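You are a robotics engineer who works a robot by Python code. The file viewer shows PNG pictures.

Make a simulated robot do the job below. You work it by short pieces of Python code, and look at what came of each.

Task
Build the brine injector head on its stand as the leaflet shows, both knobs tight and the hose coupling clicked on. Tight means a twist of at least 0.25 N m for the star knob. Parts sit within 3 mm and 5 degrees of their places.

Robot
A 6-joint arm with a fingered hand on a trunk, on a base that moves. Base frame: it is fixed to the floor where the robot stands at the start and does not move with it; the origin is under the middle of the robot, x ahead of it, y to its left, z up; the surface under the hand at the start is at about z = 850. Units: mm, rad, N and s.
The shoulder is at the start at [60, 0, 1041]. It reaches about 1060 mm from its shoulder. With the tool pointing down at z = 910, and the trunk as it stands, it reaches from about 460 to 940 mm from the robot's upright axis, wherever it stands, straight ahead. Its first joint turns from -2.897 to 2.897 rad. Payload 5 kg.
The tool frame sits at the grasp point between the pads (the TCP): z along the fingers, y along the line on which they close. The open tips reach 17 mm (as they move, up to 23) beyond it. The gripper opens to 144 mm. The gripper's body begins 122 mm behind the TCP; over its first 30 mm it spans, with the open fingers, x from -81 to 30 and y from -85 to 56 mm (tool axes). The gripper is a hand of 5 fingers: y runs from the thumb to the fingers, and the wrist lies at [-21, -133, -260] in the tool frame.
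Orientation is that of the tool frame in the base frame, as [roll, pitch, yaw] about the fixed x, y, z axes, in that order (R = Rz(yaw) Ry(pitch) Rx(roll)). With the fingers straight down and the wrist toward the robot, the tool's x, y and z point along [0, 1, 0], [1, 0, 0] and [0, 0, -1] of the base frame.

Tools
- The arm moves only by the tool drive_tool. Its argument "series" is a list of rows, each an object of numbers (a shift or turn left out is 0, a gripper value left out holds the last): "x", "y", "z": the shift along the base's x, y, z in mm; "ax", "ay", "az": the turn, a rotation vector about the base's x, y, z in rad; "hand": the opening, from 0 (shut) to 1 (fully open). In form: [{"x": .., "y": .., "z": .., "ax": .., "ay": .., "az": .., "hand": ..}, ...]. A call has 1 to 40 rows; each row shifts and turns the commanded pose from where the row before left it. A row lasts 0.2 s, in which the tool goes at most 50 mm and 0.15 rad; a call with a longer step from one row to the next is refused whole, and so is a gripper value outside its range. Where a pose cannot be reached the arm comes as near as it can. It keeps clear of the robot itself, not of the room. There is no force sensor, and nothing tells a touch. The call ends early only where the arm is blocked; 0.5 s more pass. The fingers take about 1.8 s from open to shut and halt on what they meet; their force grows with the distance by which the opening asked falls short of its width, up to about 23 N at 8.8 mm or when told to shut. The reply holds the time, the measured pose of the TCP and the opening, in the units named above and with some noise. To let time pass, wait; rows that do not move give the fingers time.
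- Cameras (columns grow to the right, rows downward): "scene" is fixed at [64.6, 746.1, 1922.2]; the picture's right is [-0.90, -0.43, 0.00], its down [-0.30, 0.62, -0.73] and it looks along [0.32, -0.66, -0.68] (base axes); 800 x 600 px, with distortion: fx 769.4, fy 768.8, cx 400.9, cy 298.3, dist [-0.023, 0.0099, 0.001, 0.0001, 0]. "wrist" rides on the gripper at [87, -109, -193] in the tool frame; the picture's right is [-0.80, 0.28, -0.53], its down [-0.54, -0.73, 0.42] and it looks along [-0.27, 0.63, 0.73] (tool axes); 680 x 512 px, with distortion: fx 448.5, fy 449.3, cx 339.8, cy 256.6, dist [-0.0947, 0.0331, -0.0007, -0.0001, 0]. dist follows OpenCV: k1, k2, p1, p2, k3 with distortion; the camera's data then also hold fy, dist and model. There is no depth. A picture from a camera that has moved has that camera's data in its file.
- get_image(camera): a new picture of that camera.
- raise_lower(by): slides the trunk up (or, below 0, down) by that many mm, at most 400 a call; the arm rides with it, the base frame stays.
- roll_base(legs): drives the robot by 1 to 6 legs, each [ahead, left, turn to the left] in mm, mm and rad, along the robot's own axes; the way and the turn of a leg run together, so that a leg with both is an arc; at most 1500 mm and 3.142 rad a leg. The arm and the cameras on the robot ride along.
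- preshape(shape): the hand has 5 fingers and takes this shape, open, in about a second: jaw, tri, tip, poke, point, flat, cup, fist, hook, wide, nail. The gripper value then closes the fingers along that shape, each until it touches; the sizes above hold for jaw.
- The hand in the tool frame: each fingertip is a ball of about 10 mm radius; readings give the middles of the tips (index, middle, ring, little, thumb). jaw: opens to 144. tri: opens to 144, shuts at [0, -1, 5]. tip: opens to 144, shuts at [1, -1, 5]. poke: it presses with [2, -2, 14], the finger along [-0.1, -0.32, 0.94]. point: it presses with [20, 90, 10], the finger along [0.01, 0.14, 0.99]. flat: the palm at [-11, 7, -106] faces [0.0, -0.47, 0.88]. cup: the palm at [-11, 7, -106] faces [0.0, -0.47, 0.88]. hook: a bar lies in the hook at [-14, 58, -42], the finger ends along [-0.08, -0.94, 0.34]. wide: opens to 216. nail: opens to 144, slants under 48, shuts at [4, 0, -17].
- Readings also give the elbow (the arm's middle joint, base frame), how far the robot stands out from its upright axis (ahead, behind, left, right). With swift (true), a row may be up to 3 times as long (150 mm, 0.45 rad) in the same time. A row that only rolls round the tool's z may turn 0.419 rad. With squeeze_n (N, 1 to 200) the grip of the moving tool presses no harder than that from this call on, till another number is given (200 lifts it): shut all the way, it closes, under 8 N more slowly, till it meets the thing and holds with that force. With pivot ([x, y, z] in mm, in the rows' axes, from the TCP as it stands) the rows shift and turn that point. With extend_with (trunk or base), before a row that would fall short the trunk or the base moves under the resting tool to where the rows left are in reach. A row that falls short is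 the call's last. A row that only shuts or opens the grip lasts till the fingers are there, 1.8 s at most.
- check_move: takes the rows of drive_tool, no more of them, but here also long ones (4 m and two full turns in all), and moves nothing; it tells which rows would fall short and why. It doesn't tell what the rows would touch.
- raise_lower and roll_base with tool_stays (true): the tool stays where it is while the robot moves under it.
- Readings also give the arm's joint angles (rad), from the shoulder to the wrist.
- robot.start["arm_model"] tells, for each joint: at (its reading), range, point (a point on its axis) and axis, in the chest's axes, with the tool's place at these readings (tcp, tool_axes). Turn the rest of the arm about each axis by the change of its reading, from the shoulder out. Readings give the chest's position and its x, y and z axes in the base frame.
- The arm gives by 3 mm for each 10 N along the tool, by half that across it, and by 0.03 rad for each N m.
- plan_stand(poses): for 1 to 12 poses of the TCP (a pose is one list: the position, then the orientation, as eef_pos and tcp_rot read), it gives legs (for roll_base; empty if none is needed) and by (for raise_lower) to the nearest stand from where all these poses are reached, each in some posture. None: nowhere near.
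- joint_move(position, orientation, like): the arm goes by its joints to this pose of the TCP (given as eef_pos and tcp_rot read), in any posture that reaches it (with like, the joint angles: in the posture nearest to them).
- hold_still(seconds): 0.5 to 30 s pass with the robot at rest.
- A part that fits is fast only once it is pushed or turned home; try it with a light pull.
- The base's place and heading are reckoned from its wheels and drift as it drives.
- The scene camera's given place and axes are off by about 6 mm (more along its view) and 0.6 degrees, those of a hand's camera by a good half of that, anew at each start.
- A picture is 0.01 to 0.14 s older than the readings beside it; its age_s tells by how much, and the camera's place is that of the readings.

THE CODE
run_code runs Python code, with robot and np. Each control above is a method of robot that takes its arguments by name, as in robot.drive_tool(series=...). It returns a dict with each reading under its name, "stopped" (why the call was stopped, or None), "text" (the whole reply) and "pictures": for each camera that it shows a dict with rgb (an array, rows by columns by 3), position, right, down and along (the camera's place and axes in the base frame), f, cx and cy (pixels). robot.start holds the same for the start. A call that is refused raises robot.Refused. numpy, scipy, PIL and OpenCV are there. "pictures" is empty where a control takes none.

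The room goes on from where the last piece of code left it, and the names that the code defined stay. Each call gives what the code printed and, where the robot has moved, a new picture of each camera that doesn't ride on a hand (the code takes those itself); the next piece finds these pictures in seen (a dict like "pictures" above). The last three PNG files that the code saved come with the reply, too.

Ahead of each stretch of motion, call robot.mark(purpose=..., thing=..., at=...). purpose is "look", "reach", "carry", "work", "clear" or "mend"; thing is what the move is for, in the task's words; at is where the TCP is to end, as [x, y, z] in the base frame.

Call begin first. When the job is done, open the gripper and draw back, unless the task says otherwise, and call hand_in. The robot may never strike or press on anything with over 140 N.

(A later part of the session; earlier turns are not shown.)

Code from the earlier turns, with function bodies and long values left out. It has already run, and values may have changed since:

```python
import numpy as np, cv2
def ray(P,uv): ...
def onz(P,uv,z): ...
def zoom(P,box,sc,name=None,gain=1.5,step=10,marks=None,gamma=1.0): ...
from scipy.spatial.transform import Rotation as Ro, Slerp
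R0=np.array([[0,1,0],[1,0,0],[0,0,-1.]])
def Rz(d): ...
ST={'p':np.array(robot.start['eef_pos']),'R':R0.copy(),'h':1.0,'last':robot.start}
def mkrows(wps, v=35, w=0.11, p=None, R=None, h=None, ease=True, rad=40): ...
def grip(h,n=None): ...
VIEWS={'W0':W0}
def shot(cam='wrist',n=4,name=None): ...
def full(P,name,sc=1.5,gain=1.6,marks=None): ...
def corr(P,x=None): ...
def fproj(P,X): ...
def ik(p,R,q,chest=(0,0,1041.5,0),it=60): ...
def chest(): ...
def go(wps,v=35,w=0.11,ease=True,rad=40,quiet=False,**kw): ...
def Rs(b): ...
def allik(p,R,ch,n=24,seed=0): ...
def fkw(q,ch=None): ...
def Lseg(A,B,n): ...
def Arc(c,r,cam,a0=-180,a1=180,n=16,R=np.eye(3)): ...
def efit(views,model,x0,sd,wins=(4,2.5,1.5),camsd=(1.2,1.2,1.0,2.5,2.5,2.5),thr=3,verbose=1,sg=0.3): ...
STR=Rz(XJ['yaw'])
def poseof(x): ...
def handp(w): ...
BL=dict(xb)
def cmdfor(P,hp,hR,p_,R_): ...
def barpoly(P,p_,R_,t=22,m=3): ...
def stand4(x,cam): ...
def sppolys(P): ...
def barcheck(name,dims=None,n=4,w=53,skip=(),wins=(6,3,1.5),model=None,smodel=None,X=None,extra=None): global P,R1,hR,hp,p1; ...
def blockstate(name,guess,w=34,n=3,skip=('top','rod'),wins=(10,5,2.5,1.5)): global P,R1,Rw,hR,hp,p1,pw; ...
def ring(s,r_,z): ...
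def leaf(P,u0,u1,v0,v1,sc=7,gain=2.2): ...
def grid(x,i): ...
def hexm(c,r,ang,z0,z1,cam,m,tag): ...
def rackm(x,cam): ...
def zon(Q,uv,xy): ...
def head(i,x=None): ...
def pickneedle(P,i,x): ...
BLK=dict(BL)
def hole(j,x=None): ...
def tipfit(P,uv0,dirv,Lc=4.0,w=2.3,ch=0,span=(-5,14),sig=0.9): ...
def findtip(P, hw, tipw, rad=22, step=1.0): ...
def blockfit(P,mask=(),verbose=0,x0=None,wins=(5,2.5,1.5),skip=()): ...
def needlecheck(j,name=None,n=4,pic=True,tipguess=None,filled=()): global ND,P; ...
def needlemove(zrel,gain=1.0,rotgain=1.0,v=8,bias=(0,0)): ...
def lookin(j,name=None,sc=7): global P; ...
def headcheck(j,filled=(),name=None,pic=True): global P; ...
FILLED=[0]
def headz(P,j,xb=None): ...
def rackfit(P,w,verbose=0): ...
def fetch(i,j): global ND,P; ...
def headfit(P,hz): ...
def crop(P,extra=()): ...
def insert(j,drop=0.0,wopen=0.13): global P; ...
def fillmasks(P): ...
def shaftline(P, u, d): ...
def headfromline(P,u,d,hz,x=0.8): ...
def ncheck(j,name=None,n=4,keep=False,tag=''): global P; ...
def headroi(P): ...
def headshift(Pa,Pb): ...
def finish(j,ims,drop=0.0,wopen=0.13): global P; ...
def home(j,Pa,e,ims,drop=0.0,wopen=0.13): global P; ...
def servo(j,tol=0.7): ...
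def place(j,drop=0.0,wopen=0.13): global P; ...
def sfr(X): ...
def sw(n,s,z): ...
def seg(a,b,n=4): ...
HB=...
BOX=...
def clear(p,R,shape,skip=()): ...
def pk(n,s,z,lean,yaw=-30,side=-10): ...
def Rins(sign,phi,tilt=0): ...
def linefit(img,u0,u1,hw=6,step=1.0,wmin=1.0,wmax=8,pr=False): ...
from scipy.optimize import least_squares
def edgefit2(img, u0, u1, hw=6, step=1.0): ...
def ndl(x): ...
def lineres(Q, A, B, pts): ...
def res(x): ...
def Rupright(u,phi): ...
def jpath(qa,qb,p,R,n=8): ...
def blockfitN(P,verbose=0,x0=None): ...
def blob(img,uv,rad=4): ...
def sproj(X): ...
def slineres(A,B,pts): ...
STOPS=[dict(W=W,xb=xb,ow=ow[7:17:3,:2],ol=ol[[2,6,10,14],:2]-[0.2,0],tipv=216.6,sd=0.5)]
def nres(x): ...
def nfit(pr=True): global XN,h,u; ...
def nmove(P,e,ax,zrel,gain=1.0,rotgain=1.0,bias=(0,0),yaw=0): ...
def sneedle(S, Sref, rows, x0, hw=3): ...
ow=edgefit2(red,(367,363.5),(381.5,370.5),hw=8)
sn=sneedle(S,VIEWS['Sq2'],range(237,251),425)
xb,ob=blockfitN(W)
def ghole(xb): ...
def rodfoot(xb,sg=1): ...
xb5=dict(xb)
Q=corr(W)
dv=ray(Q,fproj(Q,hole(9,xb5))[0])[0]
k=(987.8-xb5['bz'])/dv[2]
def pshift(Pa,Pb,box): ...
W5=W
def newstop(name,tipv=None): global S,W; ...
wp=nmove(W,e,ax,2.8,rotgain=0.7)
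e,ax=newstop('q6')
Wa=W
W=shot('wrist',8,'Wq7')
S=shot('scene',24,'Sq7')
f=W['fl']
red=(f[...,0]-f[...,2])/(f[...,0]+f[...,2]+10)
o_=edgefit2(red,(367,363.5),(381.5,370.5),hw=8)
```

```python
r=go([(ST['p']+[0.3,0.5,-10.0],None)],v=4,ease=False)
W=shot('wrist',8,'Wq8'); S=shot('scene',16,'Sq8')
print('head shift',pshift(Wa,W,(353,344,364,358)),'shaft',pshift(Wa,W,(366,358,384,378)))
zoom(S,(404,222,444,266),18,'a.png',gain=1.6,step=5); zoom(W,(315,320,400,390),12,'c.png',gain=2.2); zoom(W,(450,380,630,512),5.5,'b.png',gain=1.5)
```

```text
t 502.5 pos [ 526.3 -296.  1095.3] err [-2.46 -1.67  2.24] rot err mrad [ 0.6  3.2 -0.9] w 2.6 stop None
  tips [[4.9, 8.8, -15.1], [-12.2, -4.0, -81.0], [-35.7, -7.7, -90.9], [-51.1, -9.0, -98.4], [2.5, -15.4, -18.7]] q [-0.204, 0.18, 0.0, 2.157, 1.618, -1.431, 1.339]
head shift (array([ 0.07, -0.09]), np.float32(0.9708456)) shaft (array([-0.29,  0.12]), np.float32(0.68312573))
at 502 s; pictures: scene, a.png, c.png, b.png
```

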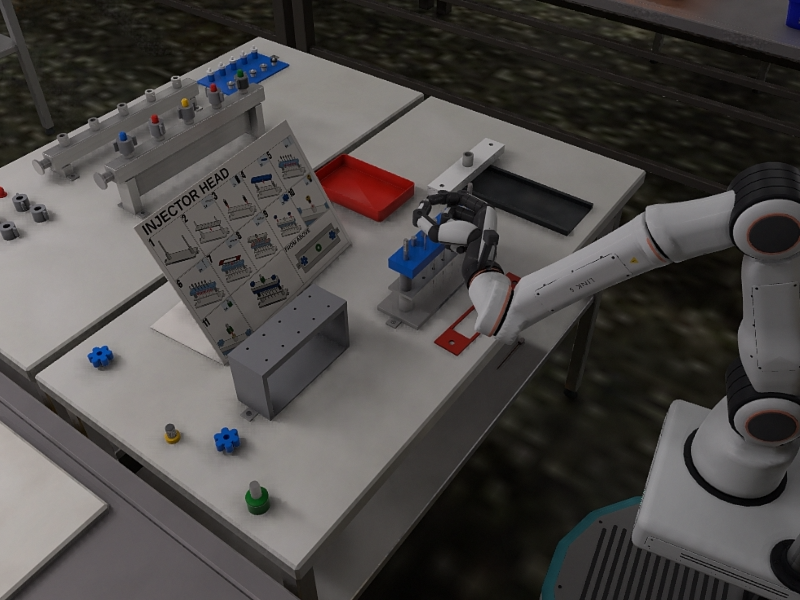

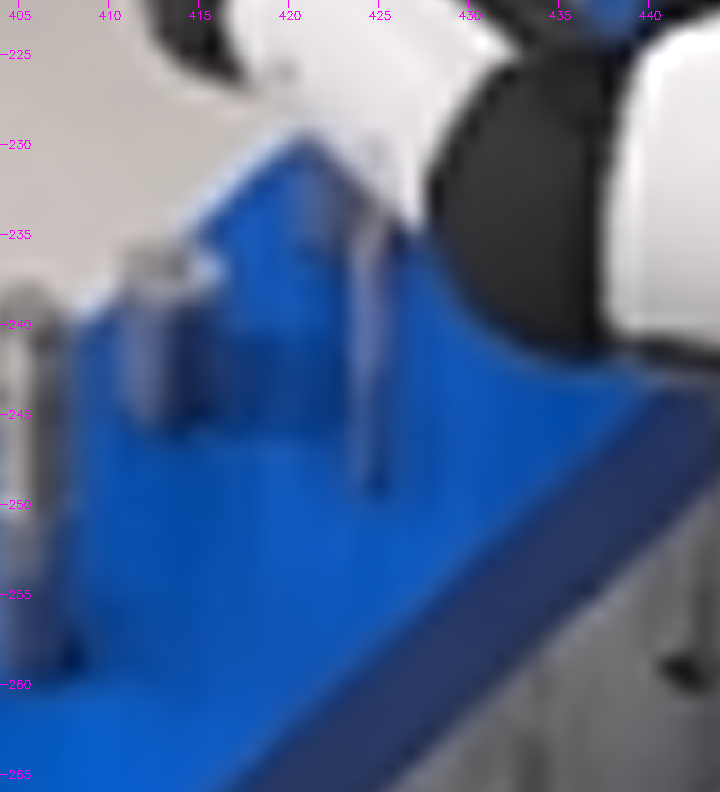

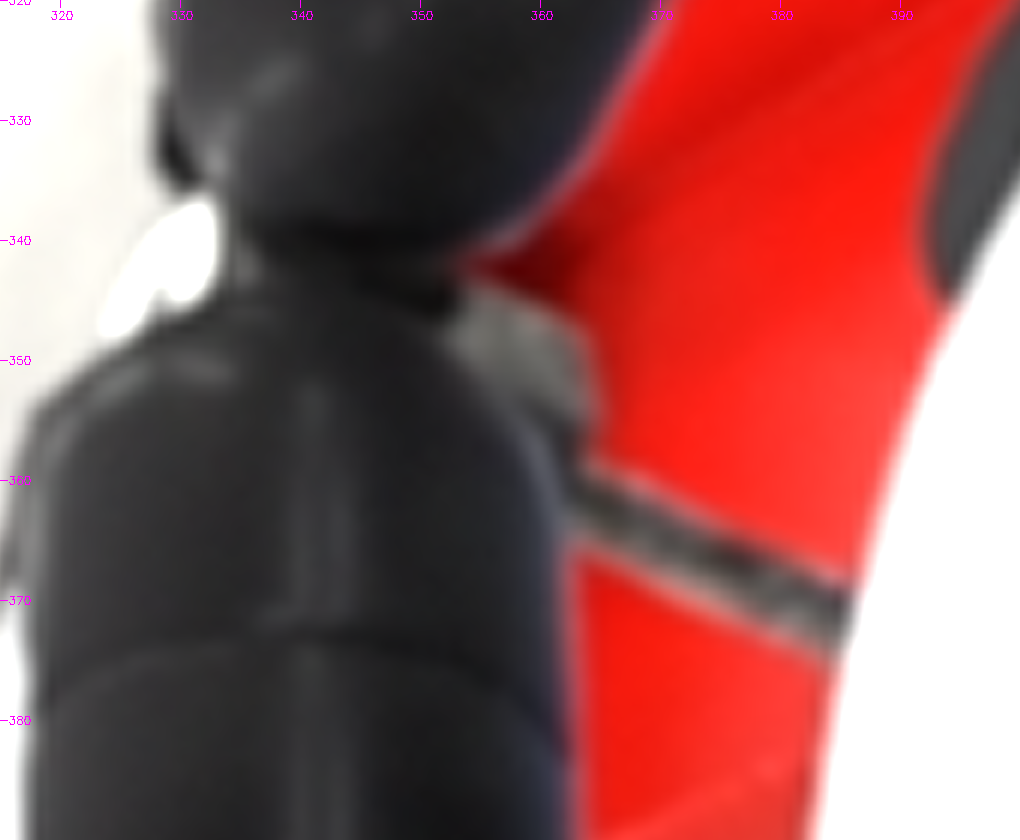

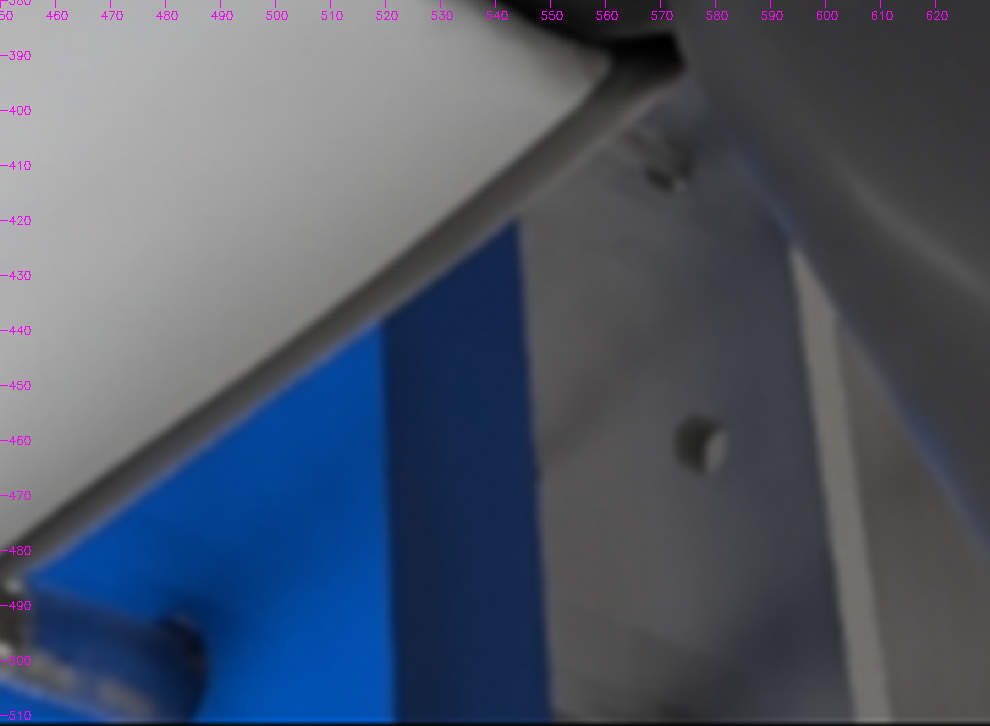

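```python
wp=(ST['p']+[0.8,0.3,-52.0],None); print(clear(wp[0],ST['R'],'nail'))
rows,_,_,_=mkrows([wp],v=12); t_=robot.check_move(series=rows)['text']; assert t_.startswith('every')
robot.mark(purpose='carry',thing='needle into hole 9',at=[float(v) for v in wp[0]-[0,0,18]])
r=go([wp],v=12)
W=shot('wrist',8,'Wq9'); S=shot('scene',16,'Sq9')
print('head shift',pshift(Wa,W,(353,344,364,358)))
zoom(S,(400,200,470,290),11,'a.png',gain=1.6,step=10); full(W,'b.png',1.5,1.7); zoom(W,(315,320,400,390),12,'c.png',gain=2.2)
```

```text
{'rodLt': 14, 'block': 17, 'heads': 20, 'rodL': 35}
t 504.2 pos [ 527.6 -295.5 1044. ] err [-1.96 -1.47  2.94] rot err mrad [ 0.2  2.8 -1.9] w 2.6 stop None
  tips [[4.9, 8.8, -15.1], [-12.2, -4.0, -81.0], [-35.7, -7.7, -90.9], [-51.1, -9.0, -98.4], [2.5, -15.4, -18.7]] q [-0.206, 0.288, 0.0, 2.175, 1.6, -1.492, 1.485]
head shift (array([ 6.66, -6.67]), np.float32(0.664046))
at 504 s; pictures: scene, a.png, b.png, c.png
```

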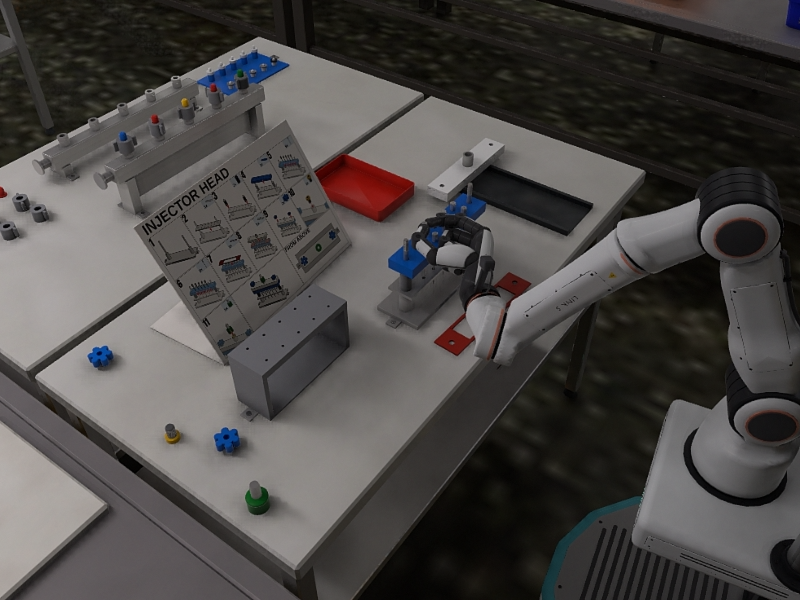

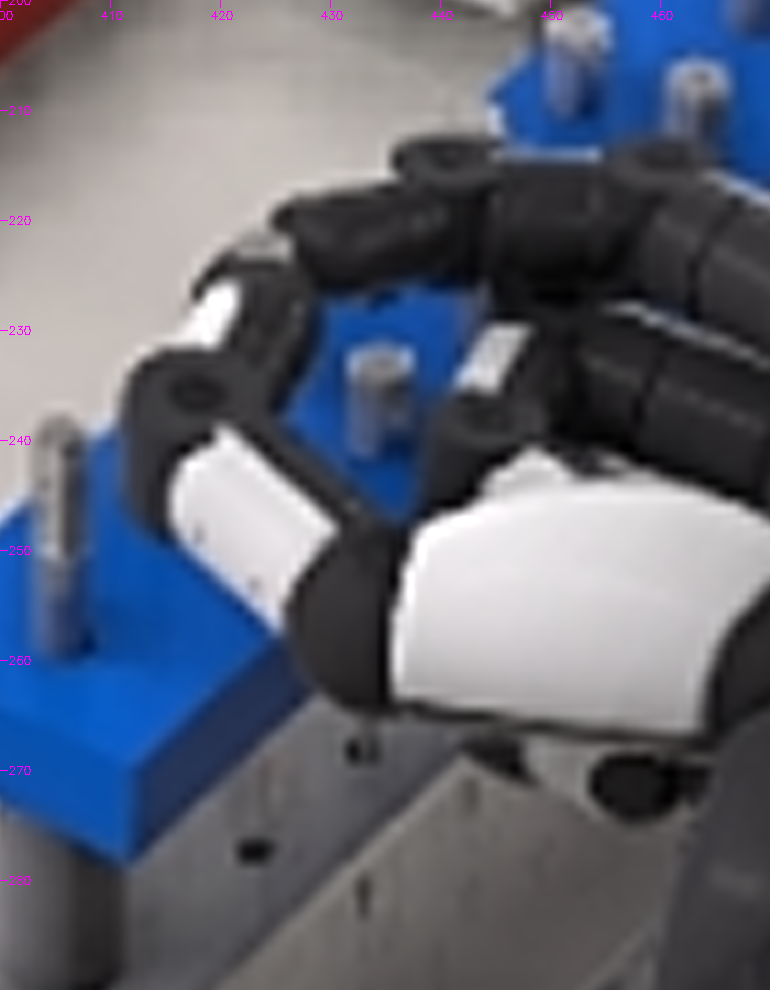

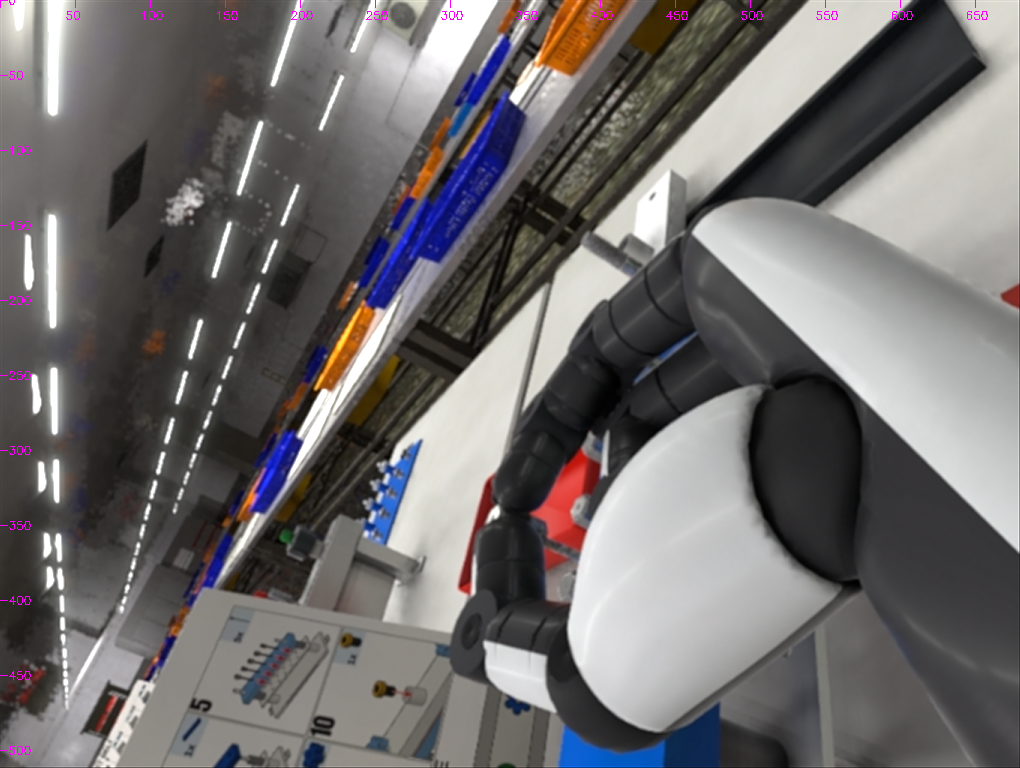

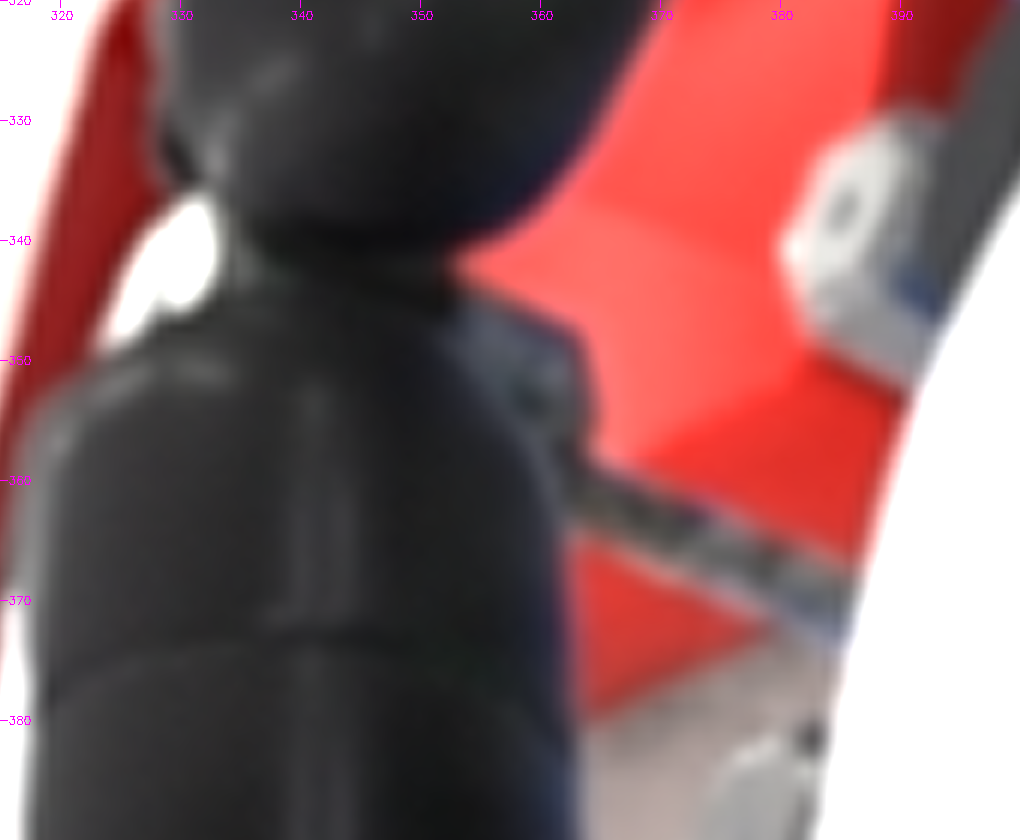

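```python
Wb=W
wp=(ST['p']+[0.5,0,-20.0],None); print(clear(wp[0],ST['R'],'nail'))
r=go([wp],v=6)
W=shot('wrist',8,'Wq10'); S=shot('scene',16,'Sq10')
print('head shift',pshift(Wb,W,(353,344,364,358)))
zoom(S,(400,215,460,300),11,'a.png',gain=1.6,step=10); zoom(W,(315,320,400,390),12,'c.png',gain=2.2)
```

```text
{'heads': 5, 'rodLt': 10, 'block': 12, 'rodL': 34}
t 505.6 pos [ 529.9 -293.7 1022.9] err [-0.16  0.33  1.84] rot err mrad [ 0.2  2.8 -1.9] w 2.6 stop None
  tips [[4.9, 8.8, -15.1], [-12.2, -4.0, -81.0], [-35.7, -7.7, -90.9], [-51.1, -9.0, -98.4], [2.5, -15.4, -18.7]] q [-0.206, 0.339, 0.0, 2.175, 1.597, -1.518, 1.545]
head shift (array([-0.96, -0.91]), np.float32(0.9736774))
at 506 s; pictures: scene, a.png, c.png
```

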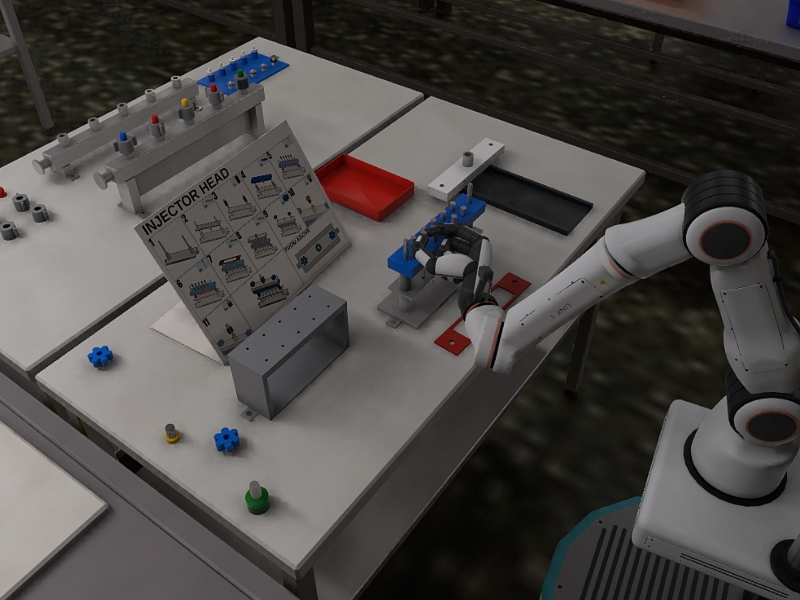

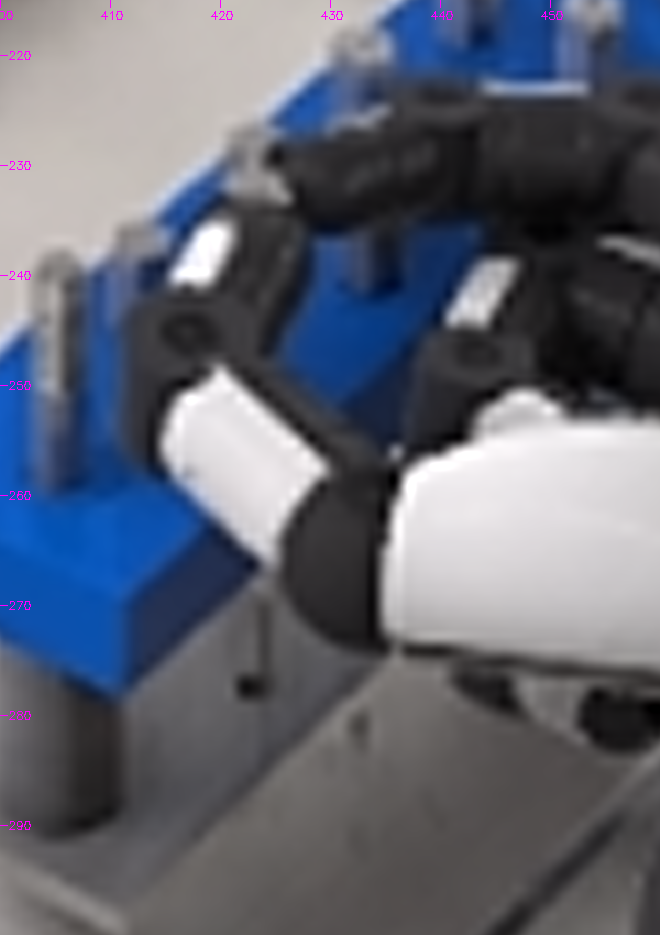

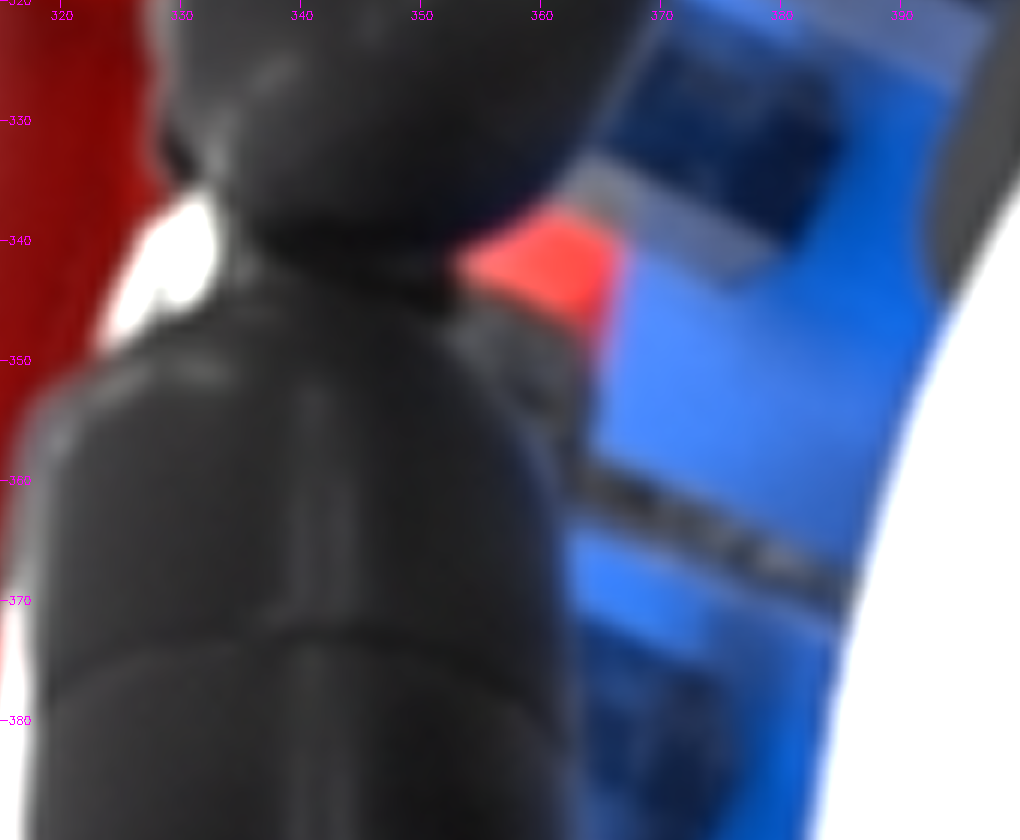

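```python
robot.mark(purpose='clear',thing='needle in hole 9',at=[float(v) for v in ST['p']+STR@[-40,0,50]])
r=grip(0.11,200)
W=shot('wrist',4,'Wq11'); S=shot('scene',10,'Sq11')
zoom(S,(400,215,460,300),11,'a.png',gain=1.6,step=10); zoom(W,(300,280,440,420),7,'c.png',gain=2.0)
```

```text
t 507.1 pos [ 530.  -293.5 1023.1] err [-0.06  0.53  2.04] rot err mrad [ 1.7  4.4 -1.8] w 15.6 stop None
  tips [[3.9, 18.7, -14.6], [-12.0, -5.8, -67.6], [-35.7, -8.8, -82.7], [-51.3, -11.3, -89.2], [4.0, -18.8, -18.2]] q [-0.206, 0.339, 0.0, 2.175, 1.597, -1.517, 1.543]
at 507 s; pictures: scene, a.png, c.png
```

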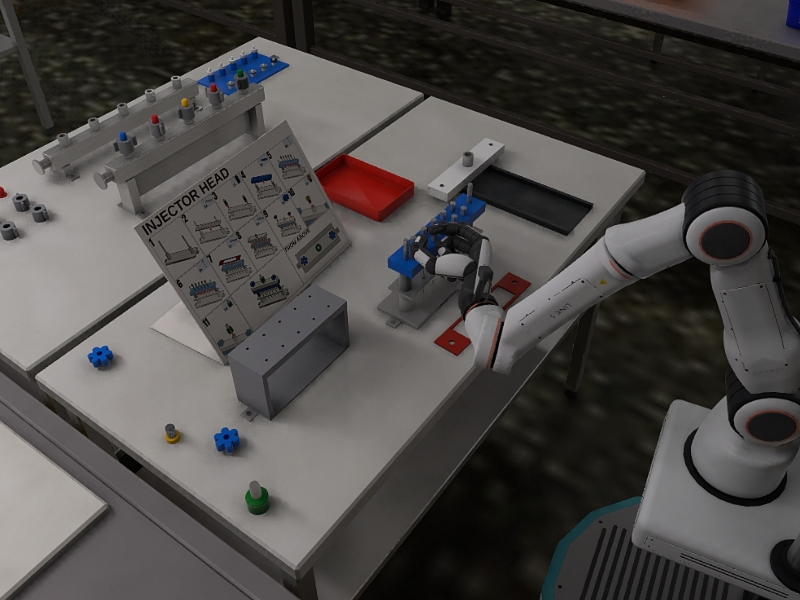

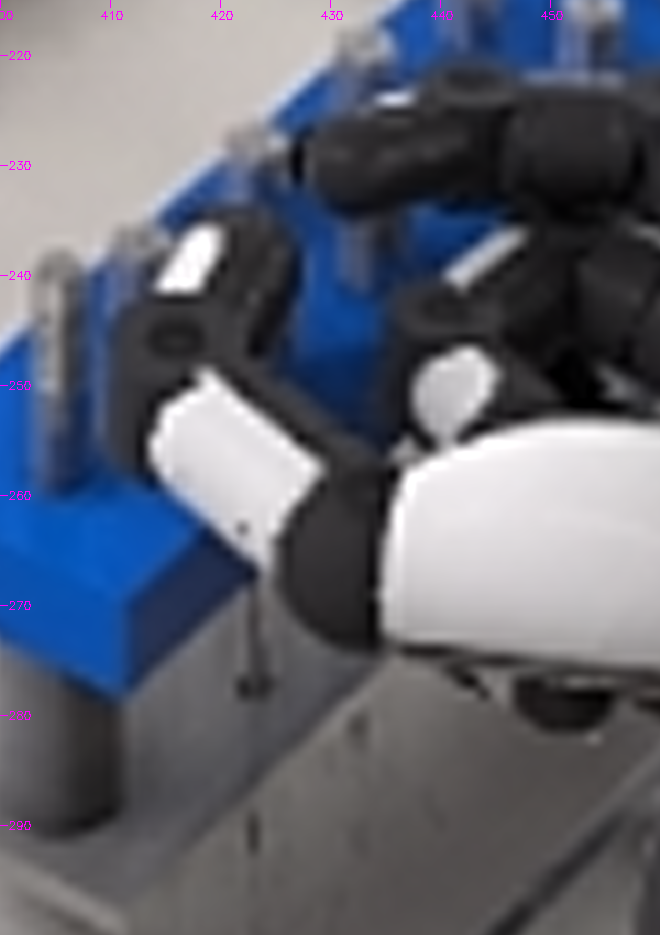

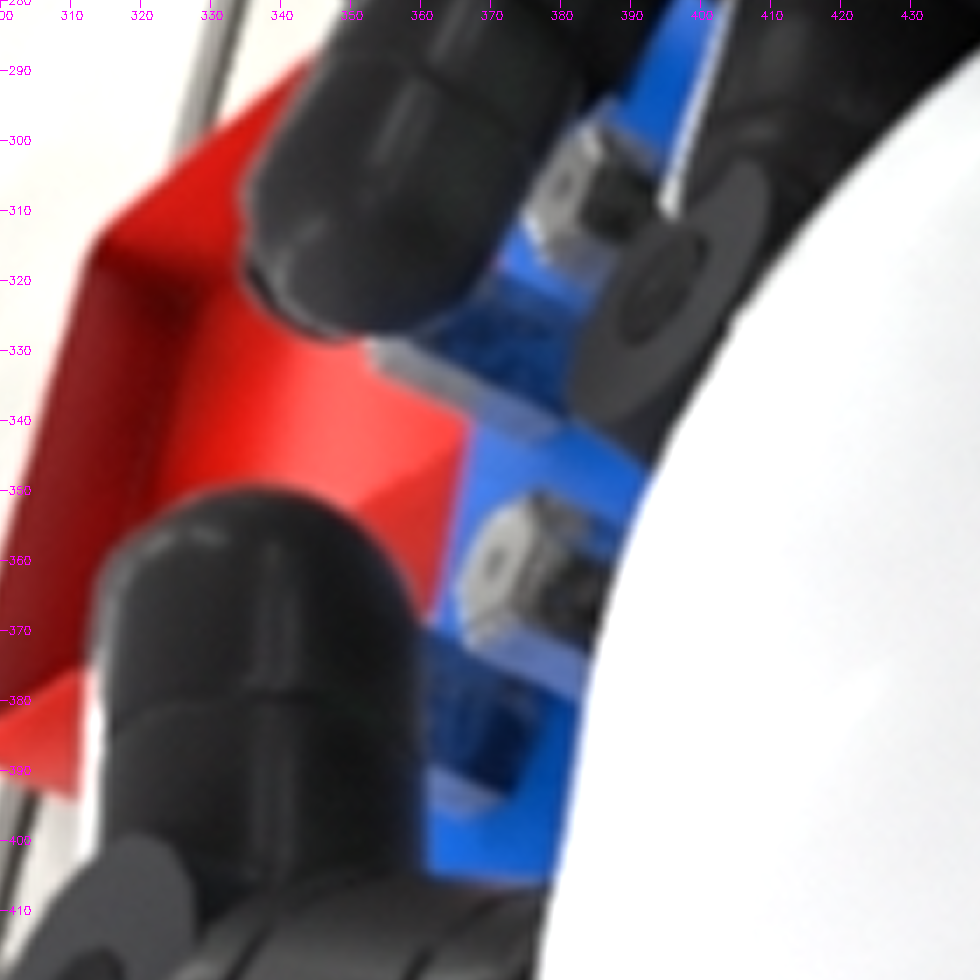

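```python
FILLED.append(9)
RG=Rz(-13)@R0; pG=np.array([394,-322,905.])-RG@[2,0,0]
qg=allik(pG,RG,chest(),n=10); print(qg)
p1=ST['p']+STR@[-25,0,45]; q1,_=ik(p1,ST['R'],ST['last']['joint angles'],chest(),it=150)
pm=pG+[-10,0,120]; qm,e=ik(pm,RG,[0.2,0,0,2.2,-0.2,0.8,-0.3],chest(),it=200); print(q1,qm,e)
for t in np.linspace(0,1,11):
    p_,R_=fkw(q1+(qm-q1)*t); print(round(t,1),sfr(p_).round(),clear(p_,R_,'nail'))
```

```text
[array([ 0.31, -0.06,  0.  ,  2.17,  0.  ,  0.45, -0.28])]
[-0.22  0.2   0.    2.23  1.62 -1.49  1.45] [ 0.32 -0.18  0.    1.99 -0.13  0.81 -0.34] 0.008751521372480397
0.0 [ -25.   66. 1066.] {'block': 42, 'rodLt': 45, 'heads': 49, 'rodL': 66}
0.1 [   5.   81. 1069.] {'block': 20, 'heads': 22, 'rodLt': 31, 'rodL': 51}
0.2 [  27.  101. 1072.] {'heads': 6, 'block': 18, 'rodLt': 25, 'rodL': 48}
0.3 [  39.  120. 1075.] {'heads': 11, 'rodLt': 17, 'block': 28, 'rodL': 53}
0.4 [  41.  136. 1074.] {'rodLt': 15, 'heads': 23, 'block': 37, 'rodL': 62}
0.5 [  32.  144. 1068.] {'rodLt': 24, 'heads': 33, 'block': 46, 'rodL': 71}
0.6 [  14.  140. 1059.] {'rodLt': 35, 'heads': 41, 'block': 55, 'rodL': 83}
0.7 [ -13.  125. 1047.] {'rodLt': 22, 'heads': 49, 'block': 59, 'rodL': 83}
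0.8 [ -48.   97. 1035.] {'rodLt': 30, 'heads': 43, 'block': 57, 'rodL': 81}
0.9 [ -90.   58. 1027.] {'heads': 48, 'rodLt': 60, 'block': 61, 'rodL': 95}
1.0 [-140.   11. 1025.] {'heads': 76, 'block': 80, 'rodLt': 108, 'rodRt': 124}
at 507 s; pictures: none, as the robot has not moved
```

```python
from scipy.optimize import minimize
QR=np.array(robot.start['arm_model']['range'])
def mclear(p,R,shape,skip=()):
    H=np.array(HB[shape],float); X=sfr(p+H[:,:3]@R.T); return min((np.linalg.norm(np.maximum(0,np.maximum(np.array(a)-X,X-np.array(b))),axis=1)-H[:,3]).min() for k,(a,b) in BOX.items() if k not in skip)
def bent(qa,qb,shape,need=35,n=16,extra=None):
    ts=np.linspace(0,1,n+1)
    def path(x):
        D=np.zeros((2,7)); D[:,[0,1,3,4,6]]=x.reshape(2,5)
        return [qa+(qb-qa)*t+np.sin(np.pi*t)*D[0]+np.sin(2*np.pi*t)*D[1] for t in ts]
    c0=mclear(*fkw(qa),shape); c1=mclear(*fkw(qb),shape)
    def cost(x):
        Q_=path(x); F=[fkw(q) for q in Q_]; P_=np.array([f[0] for f in F])
        c=n*(np.diff(P_,axis=0)**2).sum()/1e4+n*sum(Ro.from_matrix(F[i+1][1]@F[i][1].T).magnitude()**2 for i in range(n))*1.5+(x**2).sum()*2
        for t,f,q in zip(ts,F,Q_):
            c+=max(0,min(need,c0+150*t,c1+150*(1-t))-mclear(*f,shape))**2*0.05+200*(np.maximum(0,q-QR[:,1]+0.06)[[0,1,3,4,5,6]]**2).sum()+200*(np.maximum(0,QR[:,0]+0.06-q)[[0,1,3,4,5,6]]**2).sum()
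            if extra: c+=extra(*f)
        return c
    s=minimize(cost,np.zeros(10),method='BFGS',options=dict(maxiter=40)); Q_=path(s.x); return [fkw(q) for q in Q_],Q_
pm=pG+[-4,0,45]; qm,e=ik(pm,RG,qm,chest(),it=200)
F,Q_=bent(q1,qm,'nail',need=38)
for f,q in zip(F,Q_): print(sfr(f[0]).round(),q.round(2),clear(*f,'nail'))
wps=[(p1,None)]+[(f[0],f[1]) for f in F[1:-4]]+[(f[0],f[1],hh) for f,hh in zip(F[-4:-1],(.2,.3,.4))]+[(pm,RG,0.48)]
rows,_,_,_=mkrows(wps,v=32,w=0.11); print(len(rows),robot.check_move(series=rows)['text'][:300])
```

```text
[ -25.   66. 1066.] [-0.22  0.2   0.    2.23  1.62 -1.49  1.45] {'block': 42, 'rodLt': 45, 'heads': 49, 'rodL': 66}
[ -27.   60. 1060.] [-0.18  0.13  0.    2.29  1.52 -1.36  1.31] {'rodLt': 47, 'block': 48, 'heads': 51, 'rodL': 76}
[ -31.   57. 1053.] [-0.14  0.06  0.    2.34  1.41 -1.23  1.17] {'heads': 48, 'rodLt': 49, 'block': 56, 'rodL': 88}
[ -38.   55. 1045.] [-0.09 -0.01  0.    2.39  1.3  -1.1   1.04] {'heads': 45, 'rodLt': 54, 'block': 57, 'rodL': 87}
[ -46.   53. 1037.] [-0.04 -0.07  0.    2.43  1.19 -0.97  0.91] {'heads': 44, 'block': 55, 'rodLt': 62, 'rodL': 86}
[ -54.   51. 1029.] [ 0.01 -0.12  0.    2.45  1.08 -0.84  0.79] {'heads': 45, 'block': 53, 'rodLt': 70, 'rodL': 87}
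[ -63.   49. 1022.] [ 0.07 -0.17  0.    2.47  0.97 -0.71  0.67] {'heads': 47, 'block': 53, 'rodLt': 80, 'rodL': 90}
[ -71.   46. 1015.] [ 0.12 -0.21  0.    2.48  0.86 -0.58  0.56] {'heads': 49, 'block': 53, 'rodLt': 90, 'rodL': 95}
[ -79.   42. 1009.] [ 0.17 -0.24  0.    2.47  0.74 -0.45  0.46] {'heads': 49, 'block': 54, 'rodLt': 99, 'rodL': 100}
[ -86.   38. 1002.] [ 0.22 -0.26  0.    2.46  0.63 -0.32  0.36] {'heads': 48, 'block': 54, 'rodLt': 104, 'rodL': 105}
[-93.  33. 995.] [ 0.26 -0.27  0.    2.43  0.52 -0.19  0.27] {'heads': 47, 'block': 51, 'guide': 105, 'rodLt': 108}
[-99.  29. 988.] [ 0.29 -0.26  0.    2.39  0.42 -0.06  0.18] {'heads': 46, 'block': 47, 'guide': 102, 'rodLt': 108}
[-105.   26.  979.] [ 0.31 -0.25  0.    2.35  0.32  0.07  0.08] {'block': 43, 'heads': 45, 'guide': 97, 'rodL': 107}
[-112.   23.  971.] [ 0.32 -0.23  0.    2.29  0.22  0.2  -0.01] {'block': 41, 'heads': 46, 'guide': 90, 'rodL': 103}
[-118.   20.  963.] [ 0.32 -0.19  0.    2.24  0.13  0.33 -0.11] {'heads': 41, 'block': 42, 'guide': 83, 'rodL': 99}
[-126.   17.  956.] [ 0.32 -0.16  0.    2.18  0.04  0.45 -0.2 ] {'block': 38, 'heads': 39, 'guide': 77, 'rodLt': 95}
[-134.   12.  950.] [ 0.31 -0.12  0.    2.11 -0.05  0.58 -0.3 ] {'block': 36, 'heads': 41, 'guide': 74, 'rodL': 90}
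23 every row is in reach
fingertips at the last pose, as now bent (base frame): [[406.0, -325.0, 967.0], [379.0, -335.0, 1020.0], [371.0, -358.0, 1034.0], [365.0, -373.0, 1041.0], [370.0, -316.0, 970.0]]
at 507 s; pictures: scene
```

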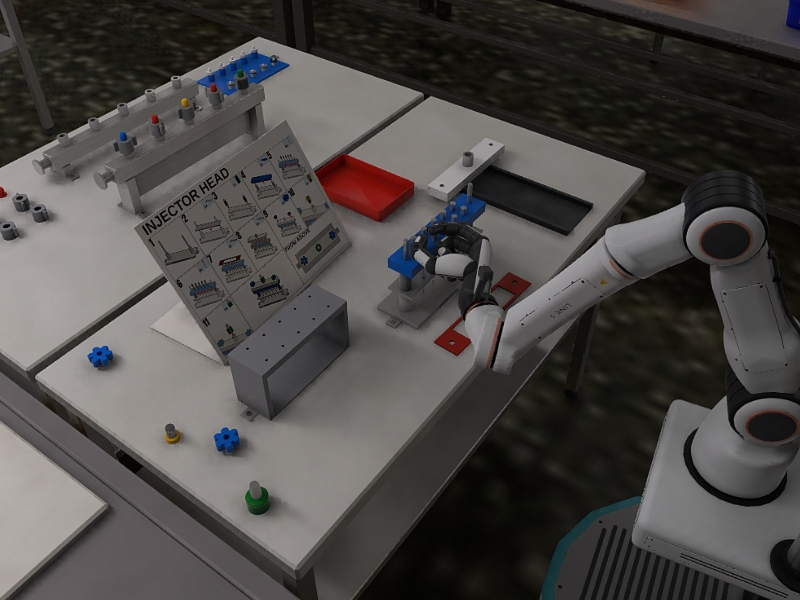

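```python
wps=wps+[(pG+[0,0,5],RG,0.48)]
rows,_,_,_=mkrows(wps,v=32,w=0.11); assert robot.check_move(series=rows)['text'].startswith('every')
robot.mark(purpose='reach',thing='red gasket',at=[float(v) for v in pG+[0,0,-45]])
r=go(wps,v=32,w=0.11,rad=15)
W=shot('wrist',6,'Wk1'); S=shot('scene',12,'Sk1')
full(W,'a.png',1.5,1.6); zoom(S,(370,170,550,370),5,'b.png',gain=1.4)
```

```text
t 512.4 pos [ 392.  -321.7  913. ] err [-1.55  2.25  3.  ] rot err mrad [ 1.1 -3.9  2.1] w 76.4 stop None
  tips [[0.1, 43.4, 2.4], [-11.6, -4.7, -67.3], [-35.8, -9.5, -79.3], [-51.1, -10.7, -87.7], [-0.5, -49.3, 3.4]] q [0.307, -0.075, 0.0, 2.164, -0.002, 0.469, -0.284]
at 512 s; pictures: scene, a.png, b.png
```

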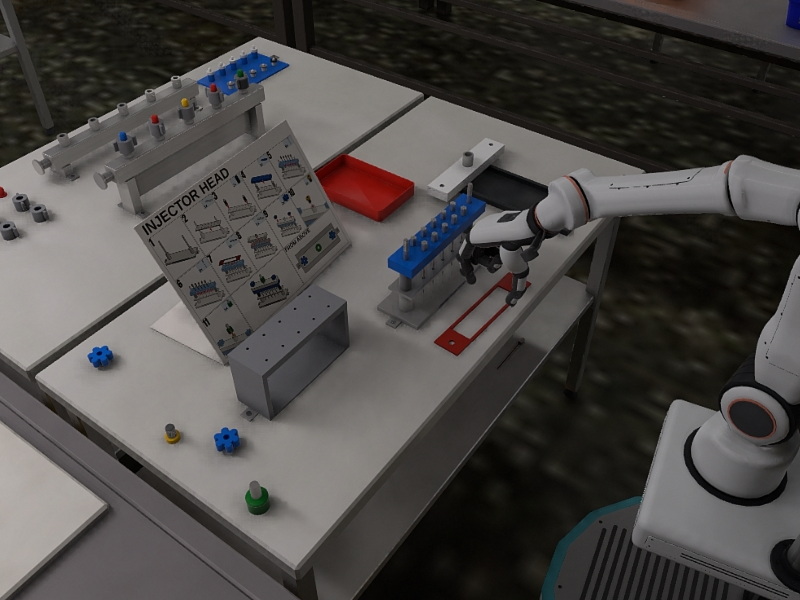

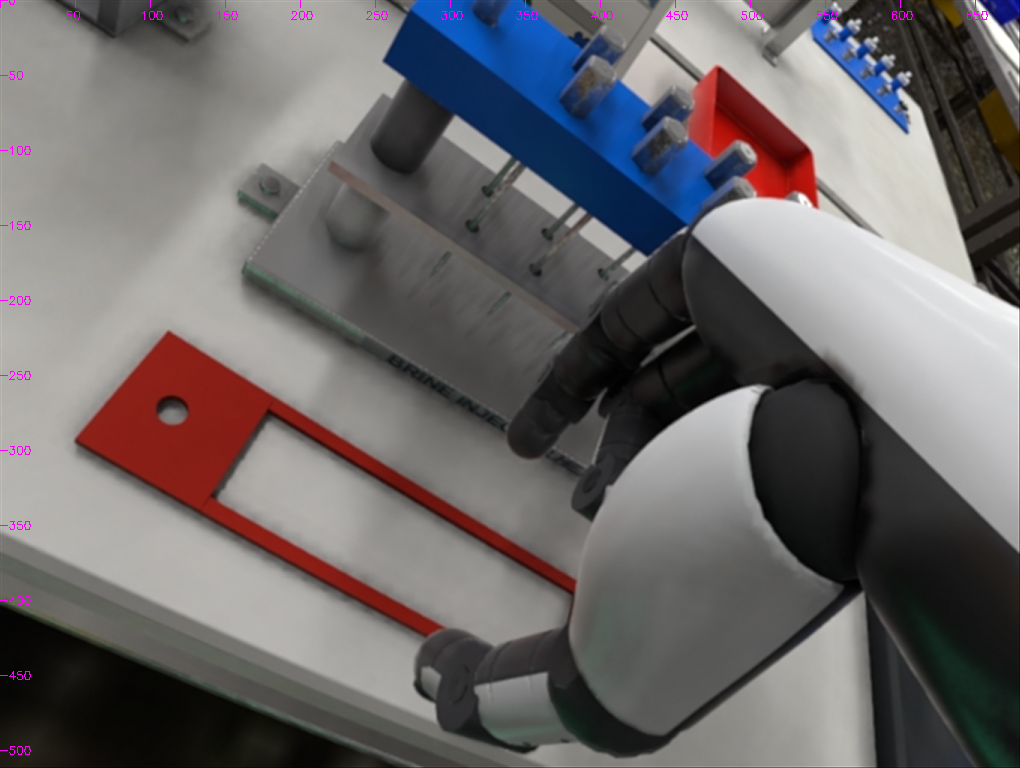

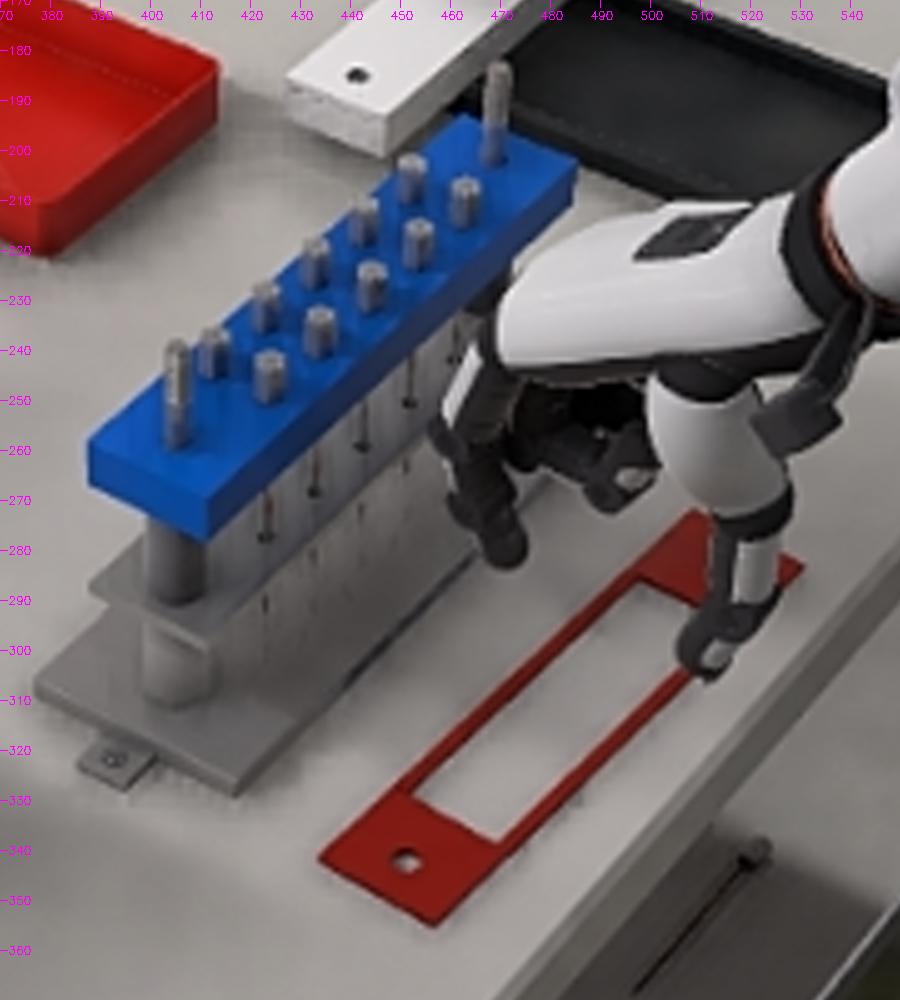

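```python
W=shot('wrist',12,'Wk1'); Q=corr(W)
zoom(W,(40,210,220,360),6,'a.png',gain=2.0); zoom(W,(240,330,400,450),6,'b.png',gain=2.0)
print(BLK,BL)
```

```text
(views, model, x0, sd, wins=(4, 2.5, 1.5), camsd=(1.2, 1.2, 1.0, 2.5, 2.5, 2.5), thr=3, verbose=1, sg=0.3)
{'bx': 518.3, 'by': -359.6, 'bz': 988.3, 'byaw': np.float64(-9.9), 'binc': np.float64(0.0), 'broll': np.float64(0.0), 'bw': np.float64(28.0991828142188), 'bl': np.float64(129.7630340087345), 'bt': np.float64(22.178497201121186), 'rb': np.float64(5.423607097301523), 'rs': np.float64(1.7919341390321983)} {'bx': np.float64(343.3708076926588), 'by': np.float64(-693.4463076960438), 'bz': np.float64(886.4983869695182), 'byaw': np.float64(-9.864751581717426), 'binc': np.float64(0.0), 'broll': np.float64(0.0), 'bw': np.float64(28.0991828142188), 'bl': np.float64(129.7630340087345), 'bt': np.float64(22.178497201121186), 'rb': np.float64(5.423607097301523), 'rs': np.float64(1.7919341390321983)}
at 512 s; pictures: a.png, b.png
```

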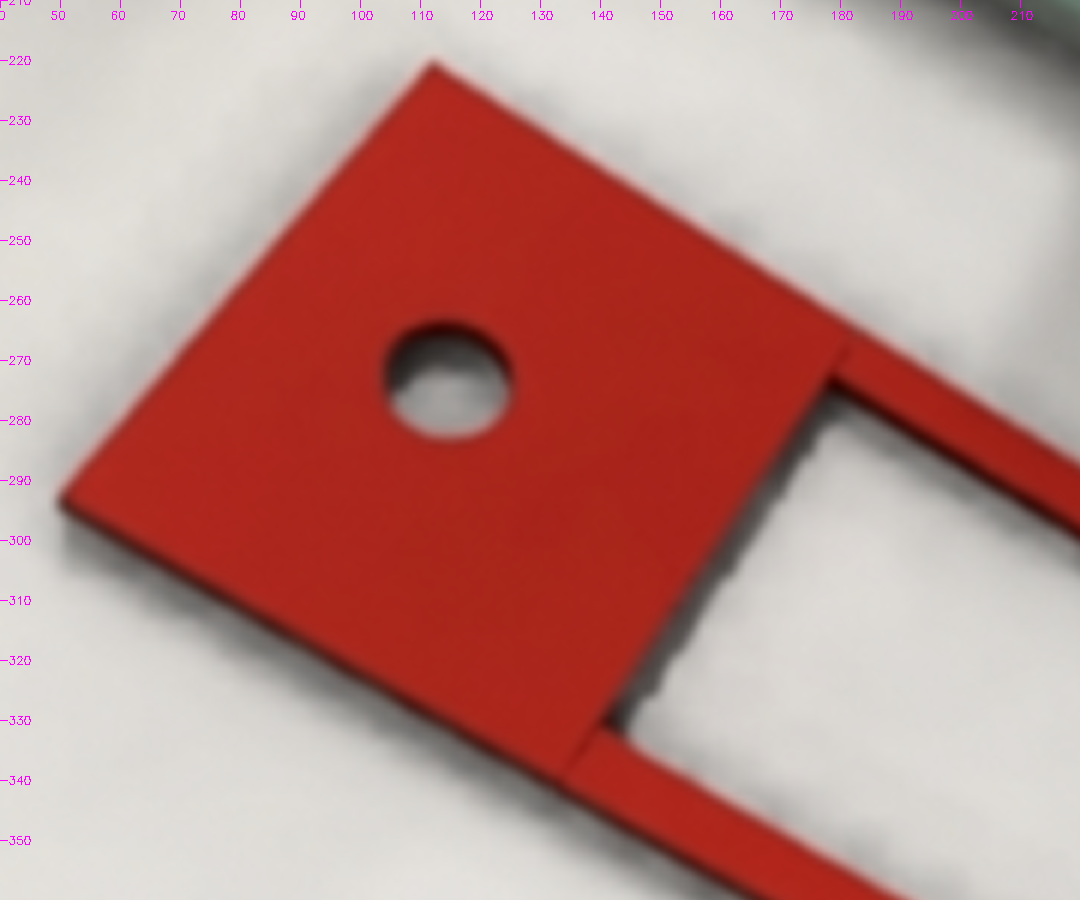

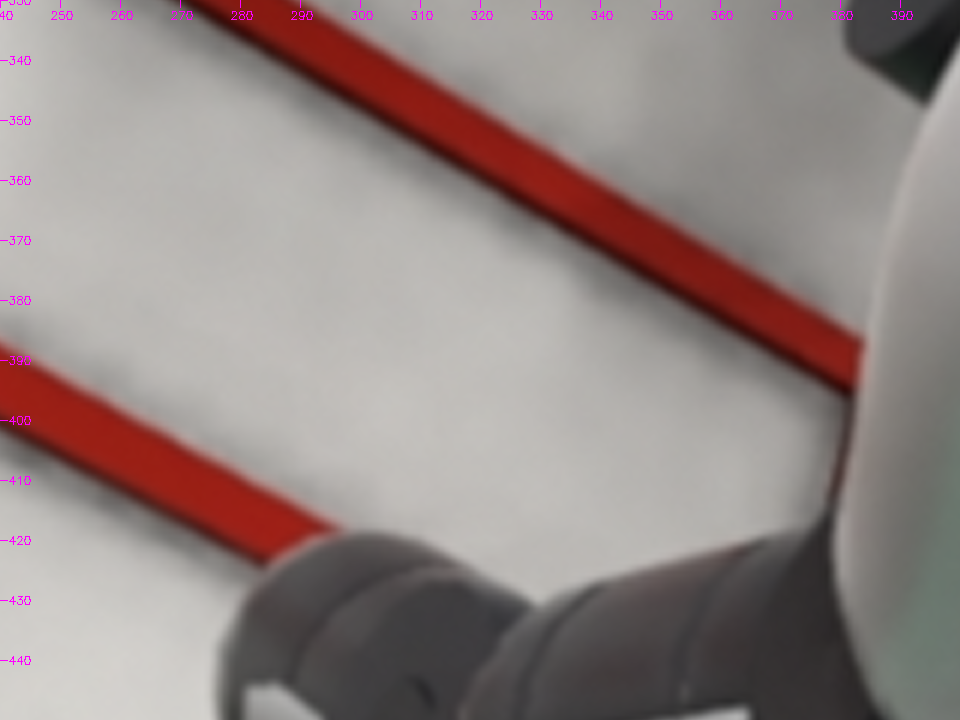

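```python
def gasm(x,cam):
    p_,R_=poseof(x); Wd=lambda n,s,z:p_+R_@[n,s,z]; a,b,t,wa,wb=x['bw'],x['bl'],x['bt'],x['wa'],x['wb']; m={}; cl=(cam-p_)@R_
    m['Efar']=Lseg(Wd(a,-b,0),Wd(a,b,0),60); m['EL']=Lseg(Wd(-a,b,0),Wd(a,b,0),14); m['ER']=Lseg(Wd(-a,-b,0),Wd(a,-b,0),10)
    m['Ebot']=Lseg(Wd(-a,-b,-t),Wd(-a,b,-t),60)
    m['Wfar']=Lseg(Wd(wa,-wb,-t),Wd(wa,wb,-t),40); m['Wnear']=Lseg(Wd(-wa,-wb,0),Wd(-wa,wb,0),40); m['WL']=Lseg(Wd(-wa,wb,0),Wd(wa,wb,0),10)
    m['bigL']=Arc(Wd(0,110,0),x['rb'],cam,-70,70,10,R_); m['bigLb']=Arc(Wd(0,110,-t),x['rb'],cam,130,230,8,R_)
    return m
NAILW=np.array([[680,205],[600,165],[515,127],[470,130],[452,150],[385,205],[345,250],[330,295],[375,325],[376,412],[290,412],[270,440],[285,485],[350,505],[440,507],[500,457],[575,398],[645,512],[680,512]])
hl=np.ravel(onz(Q,(114.7,273.3),854.5)); c0=hl-Rz(-13)@[0,110,0]
G0=dict(bx=c0[0],by=c0[1],bz=854.5,byaw=-13.,binc=0.,broll=0.,bw=28.1,bl=130.,bt=2.5,wa=22.,wb=80.,rb=5.5)
for uv in [(112,220.3),(49.5,293),(178,272),(140,329.5),(380,386),(290,416)]: print(((np.ravel(onz(Q,uv,854.5))-c0)@Rz(-13)).round(1))
x,o=efit([dict(P=W,fix=True,mask=[NAILW])],gasm,dict(G0),dict(bx=4,by=4,bz=2,byaw=2,bt=1,wa=2,wb=5,rb=.5,bl=1),wins=(6,3,1.5),verbose=1)
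GS=dict(x); print({k:round(float(v),2) for k,v in x.items()})
zoom(W,(30,200,400,450),3,'a.png',gain=2.0,marks=o[0]['u'][o[0]['ok']],step=50)
```

```text
[ 27.6 129.8   0. ]
[-28.  129.7   0. ]
[21.7 81.5  0. ]
[-20.6  81.3   0. ]
[ 27.1 -75.3   0. ]
[-22.2 -19.4   0. ]
  view 0 n 187 mad 0.05 [0. 0. 0. 0. 0. 0.]
  bx 396.54±0.29, by -316.10±0.09, bz 853.10±0.49, byaw -12.88±0.02, bl 130.08±0.10, bt 2.70±0.31, wa 21.65±0.12, wb 78.57±0.14, rb 5.62±0.08
{'bx': 396.54, 'by': -316.1, 'bz': 853.1, 'byaw': -12.88, 'binc': 0.0, 'broll': 0.0, 'bw': 28.1, 'bl': 130.08, 'bt': 2.7, 'wa': 21.65, 'wb': 78.57, 'rb': 5.62}
at 512 s; pictures: a.png
```

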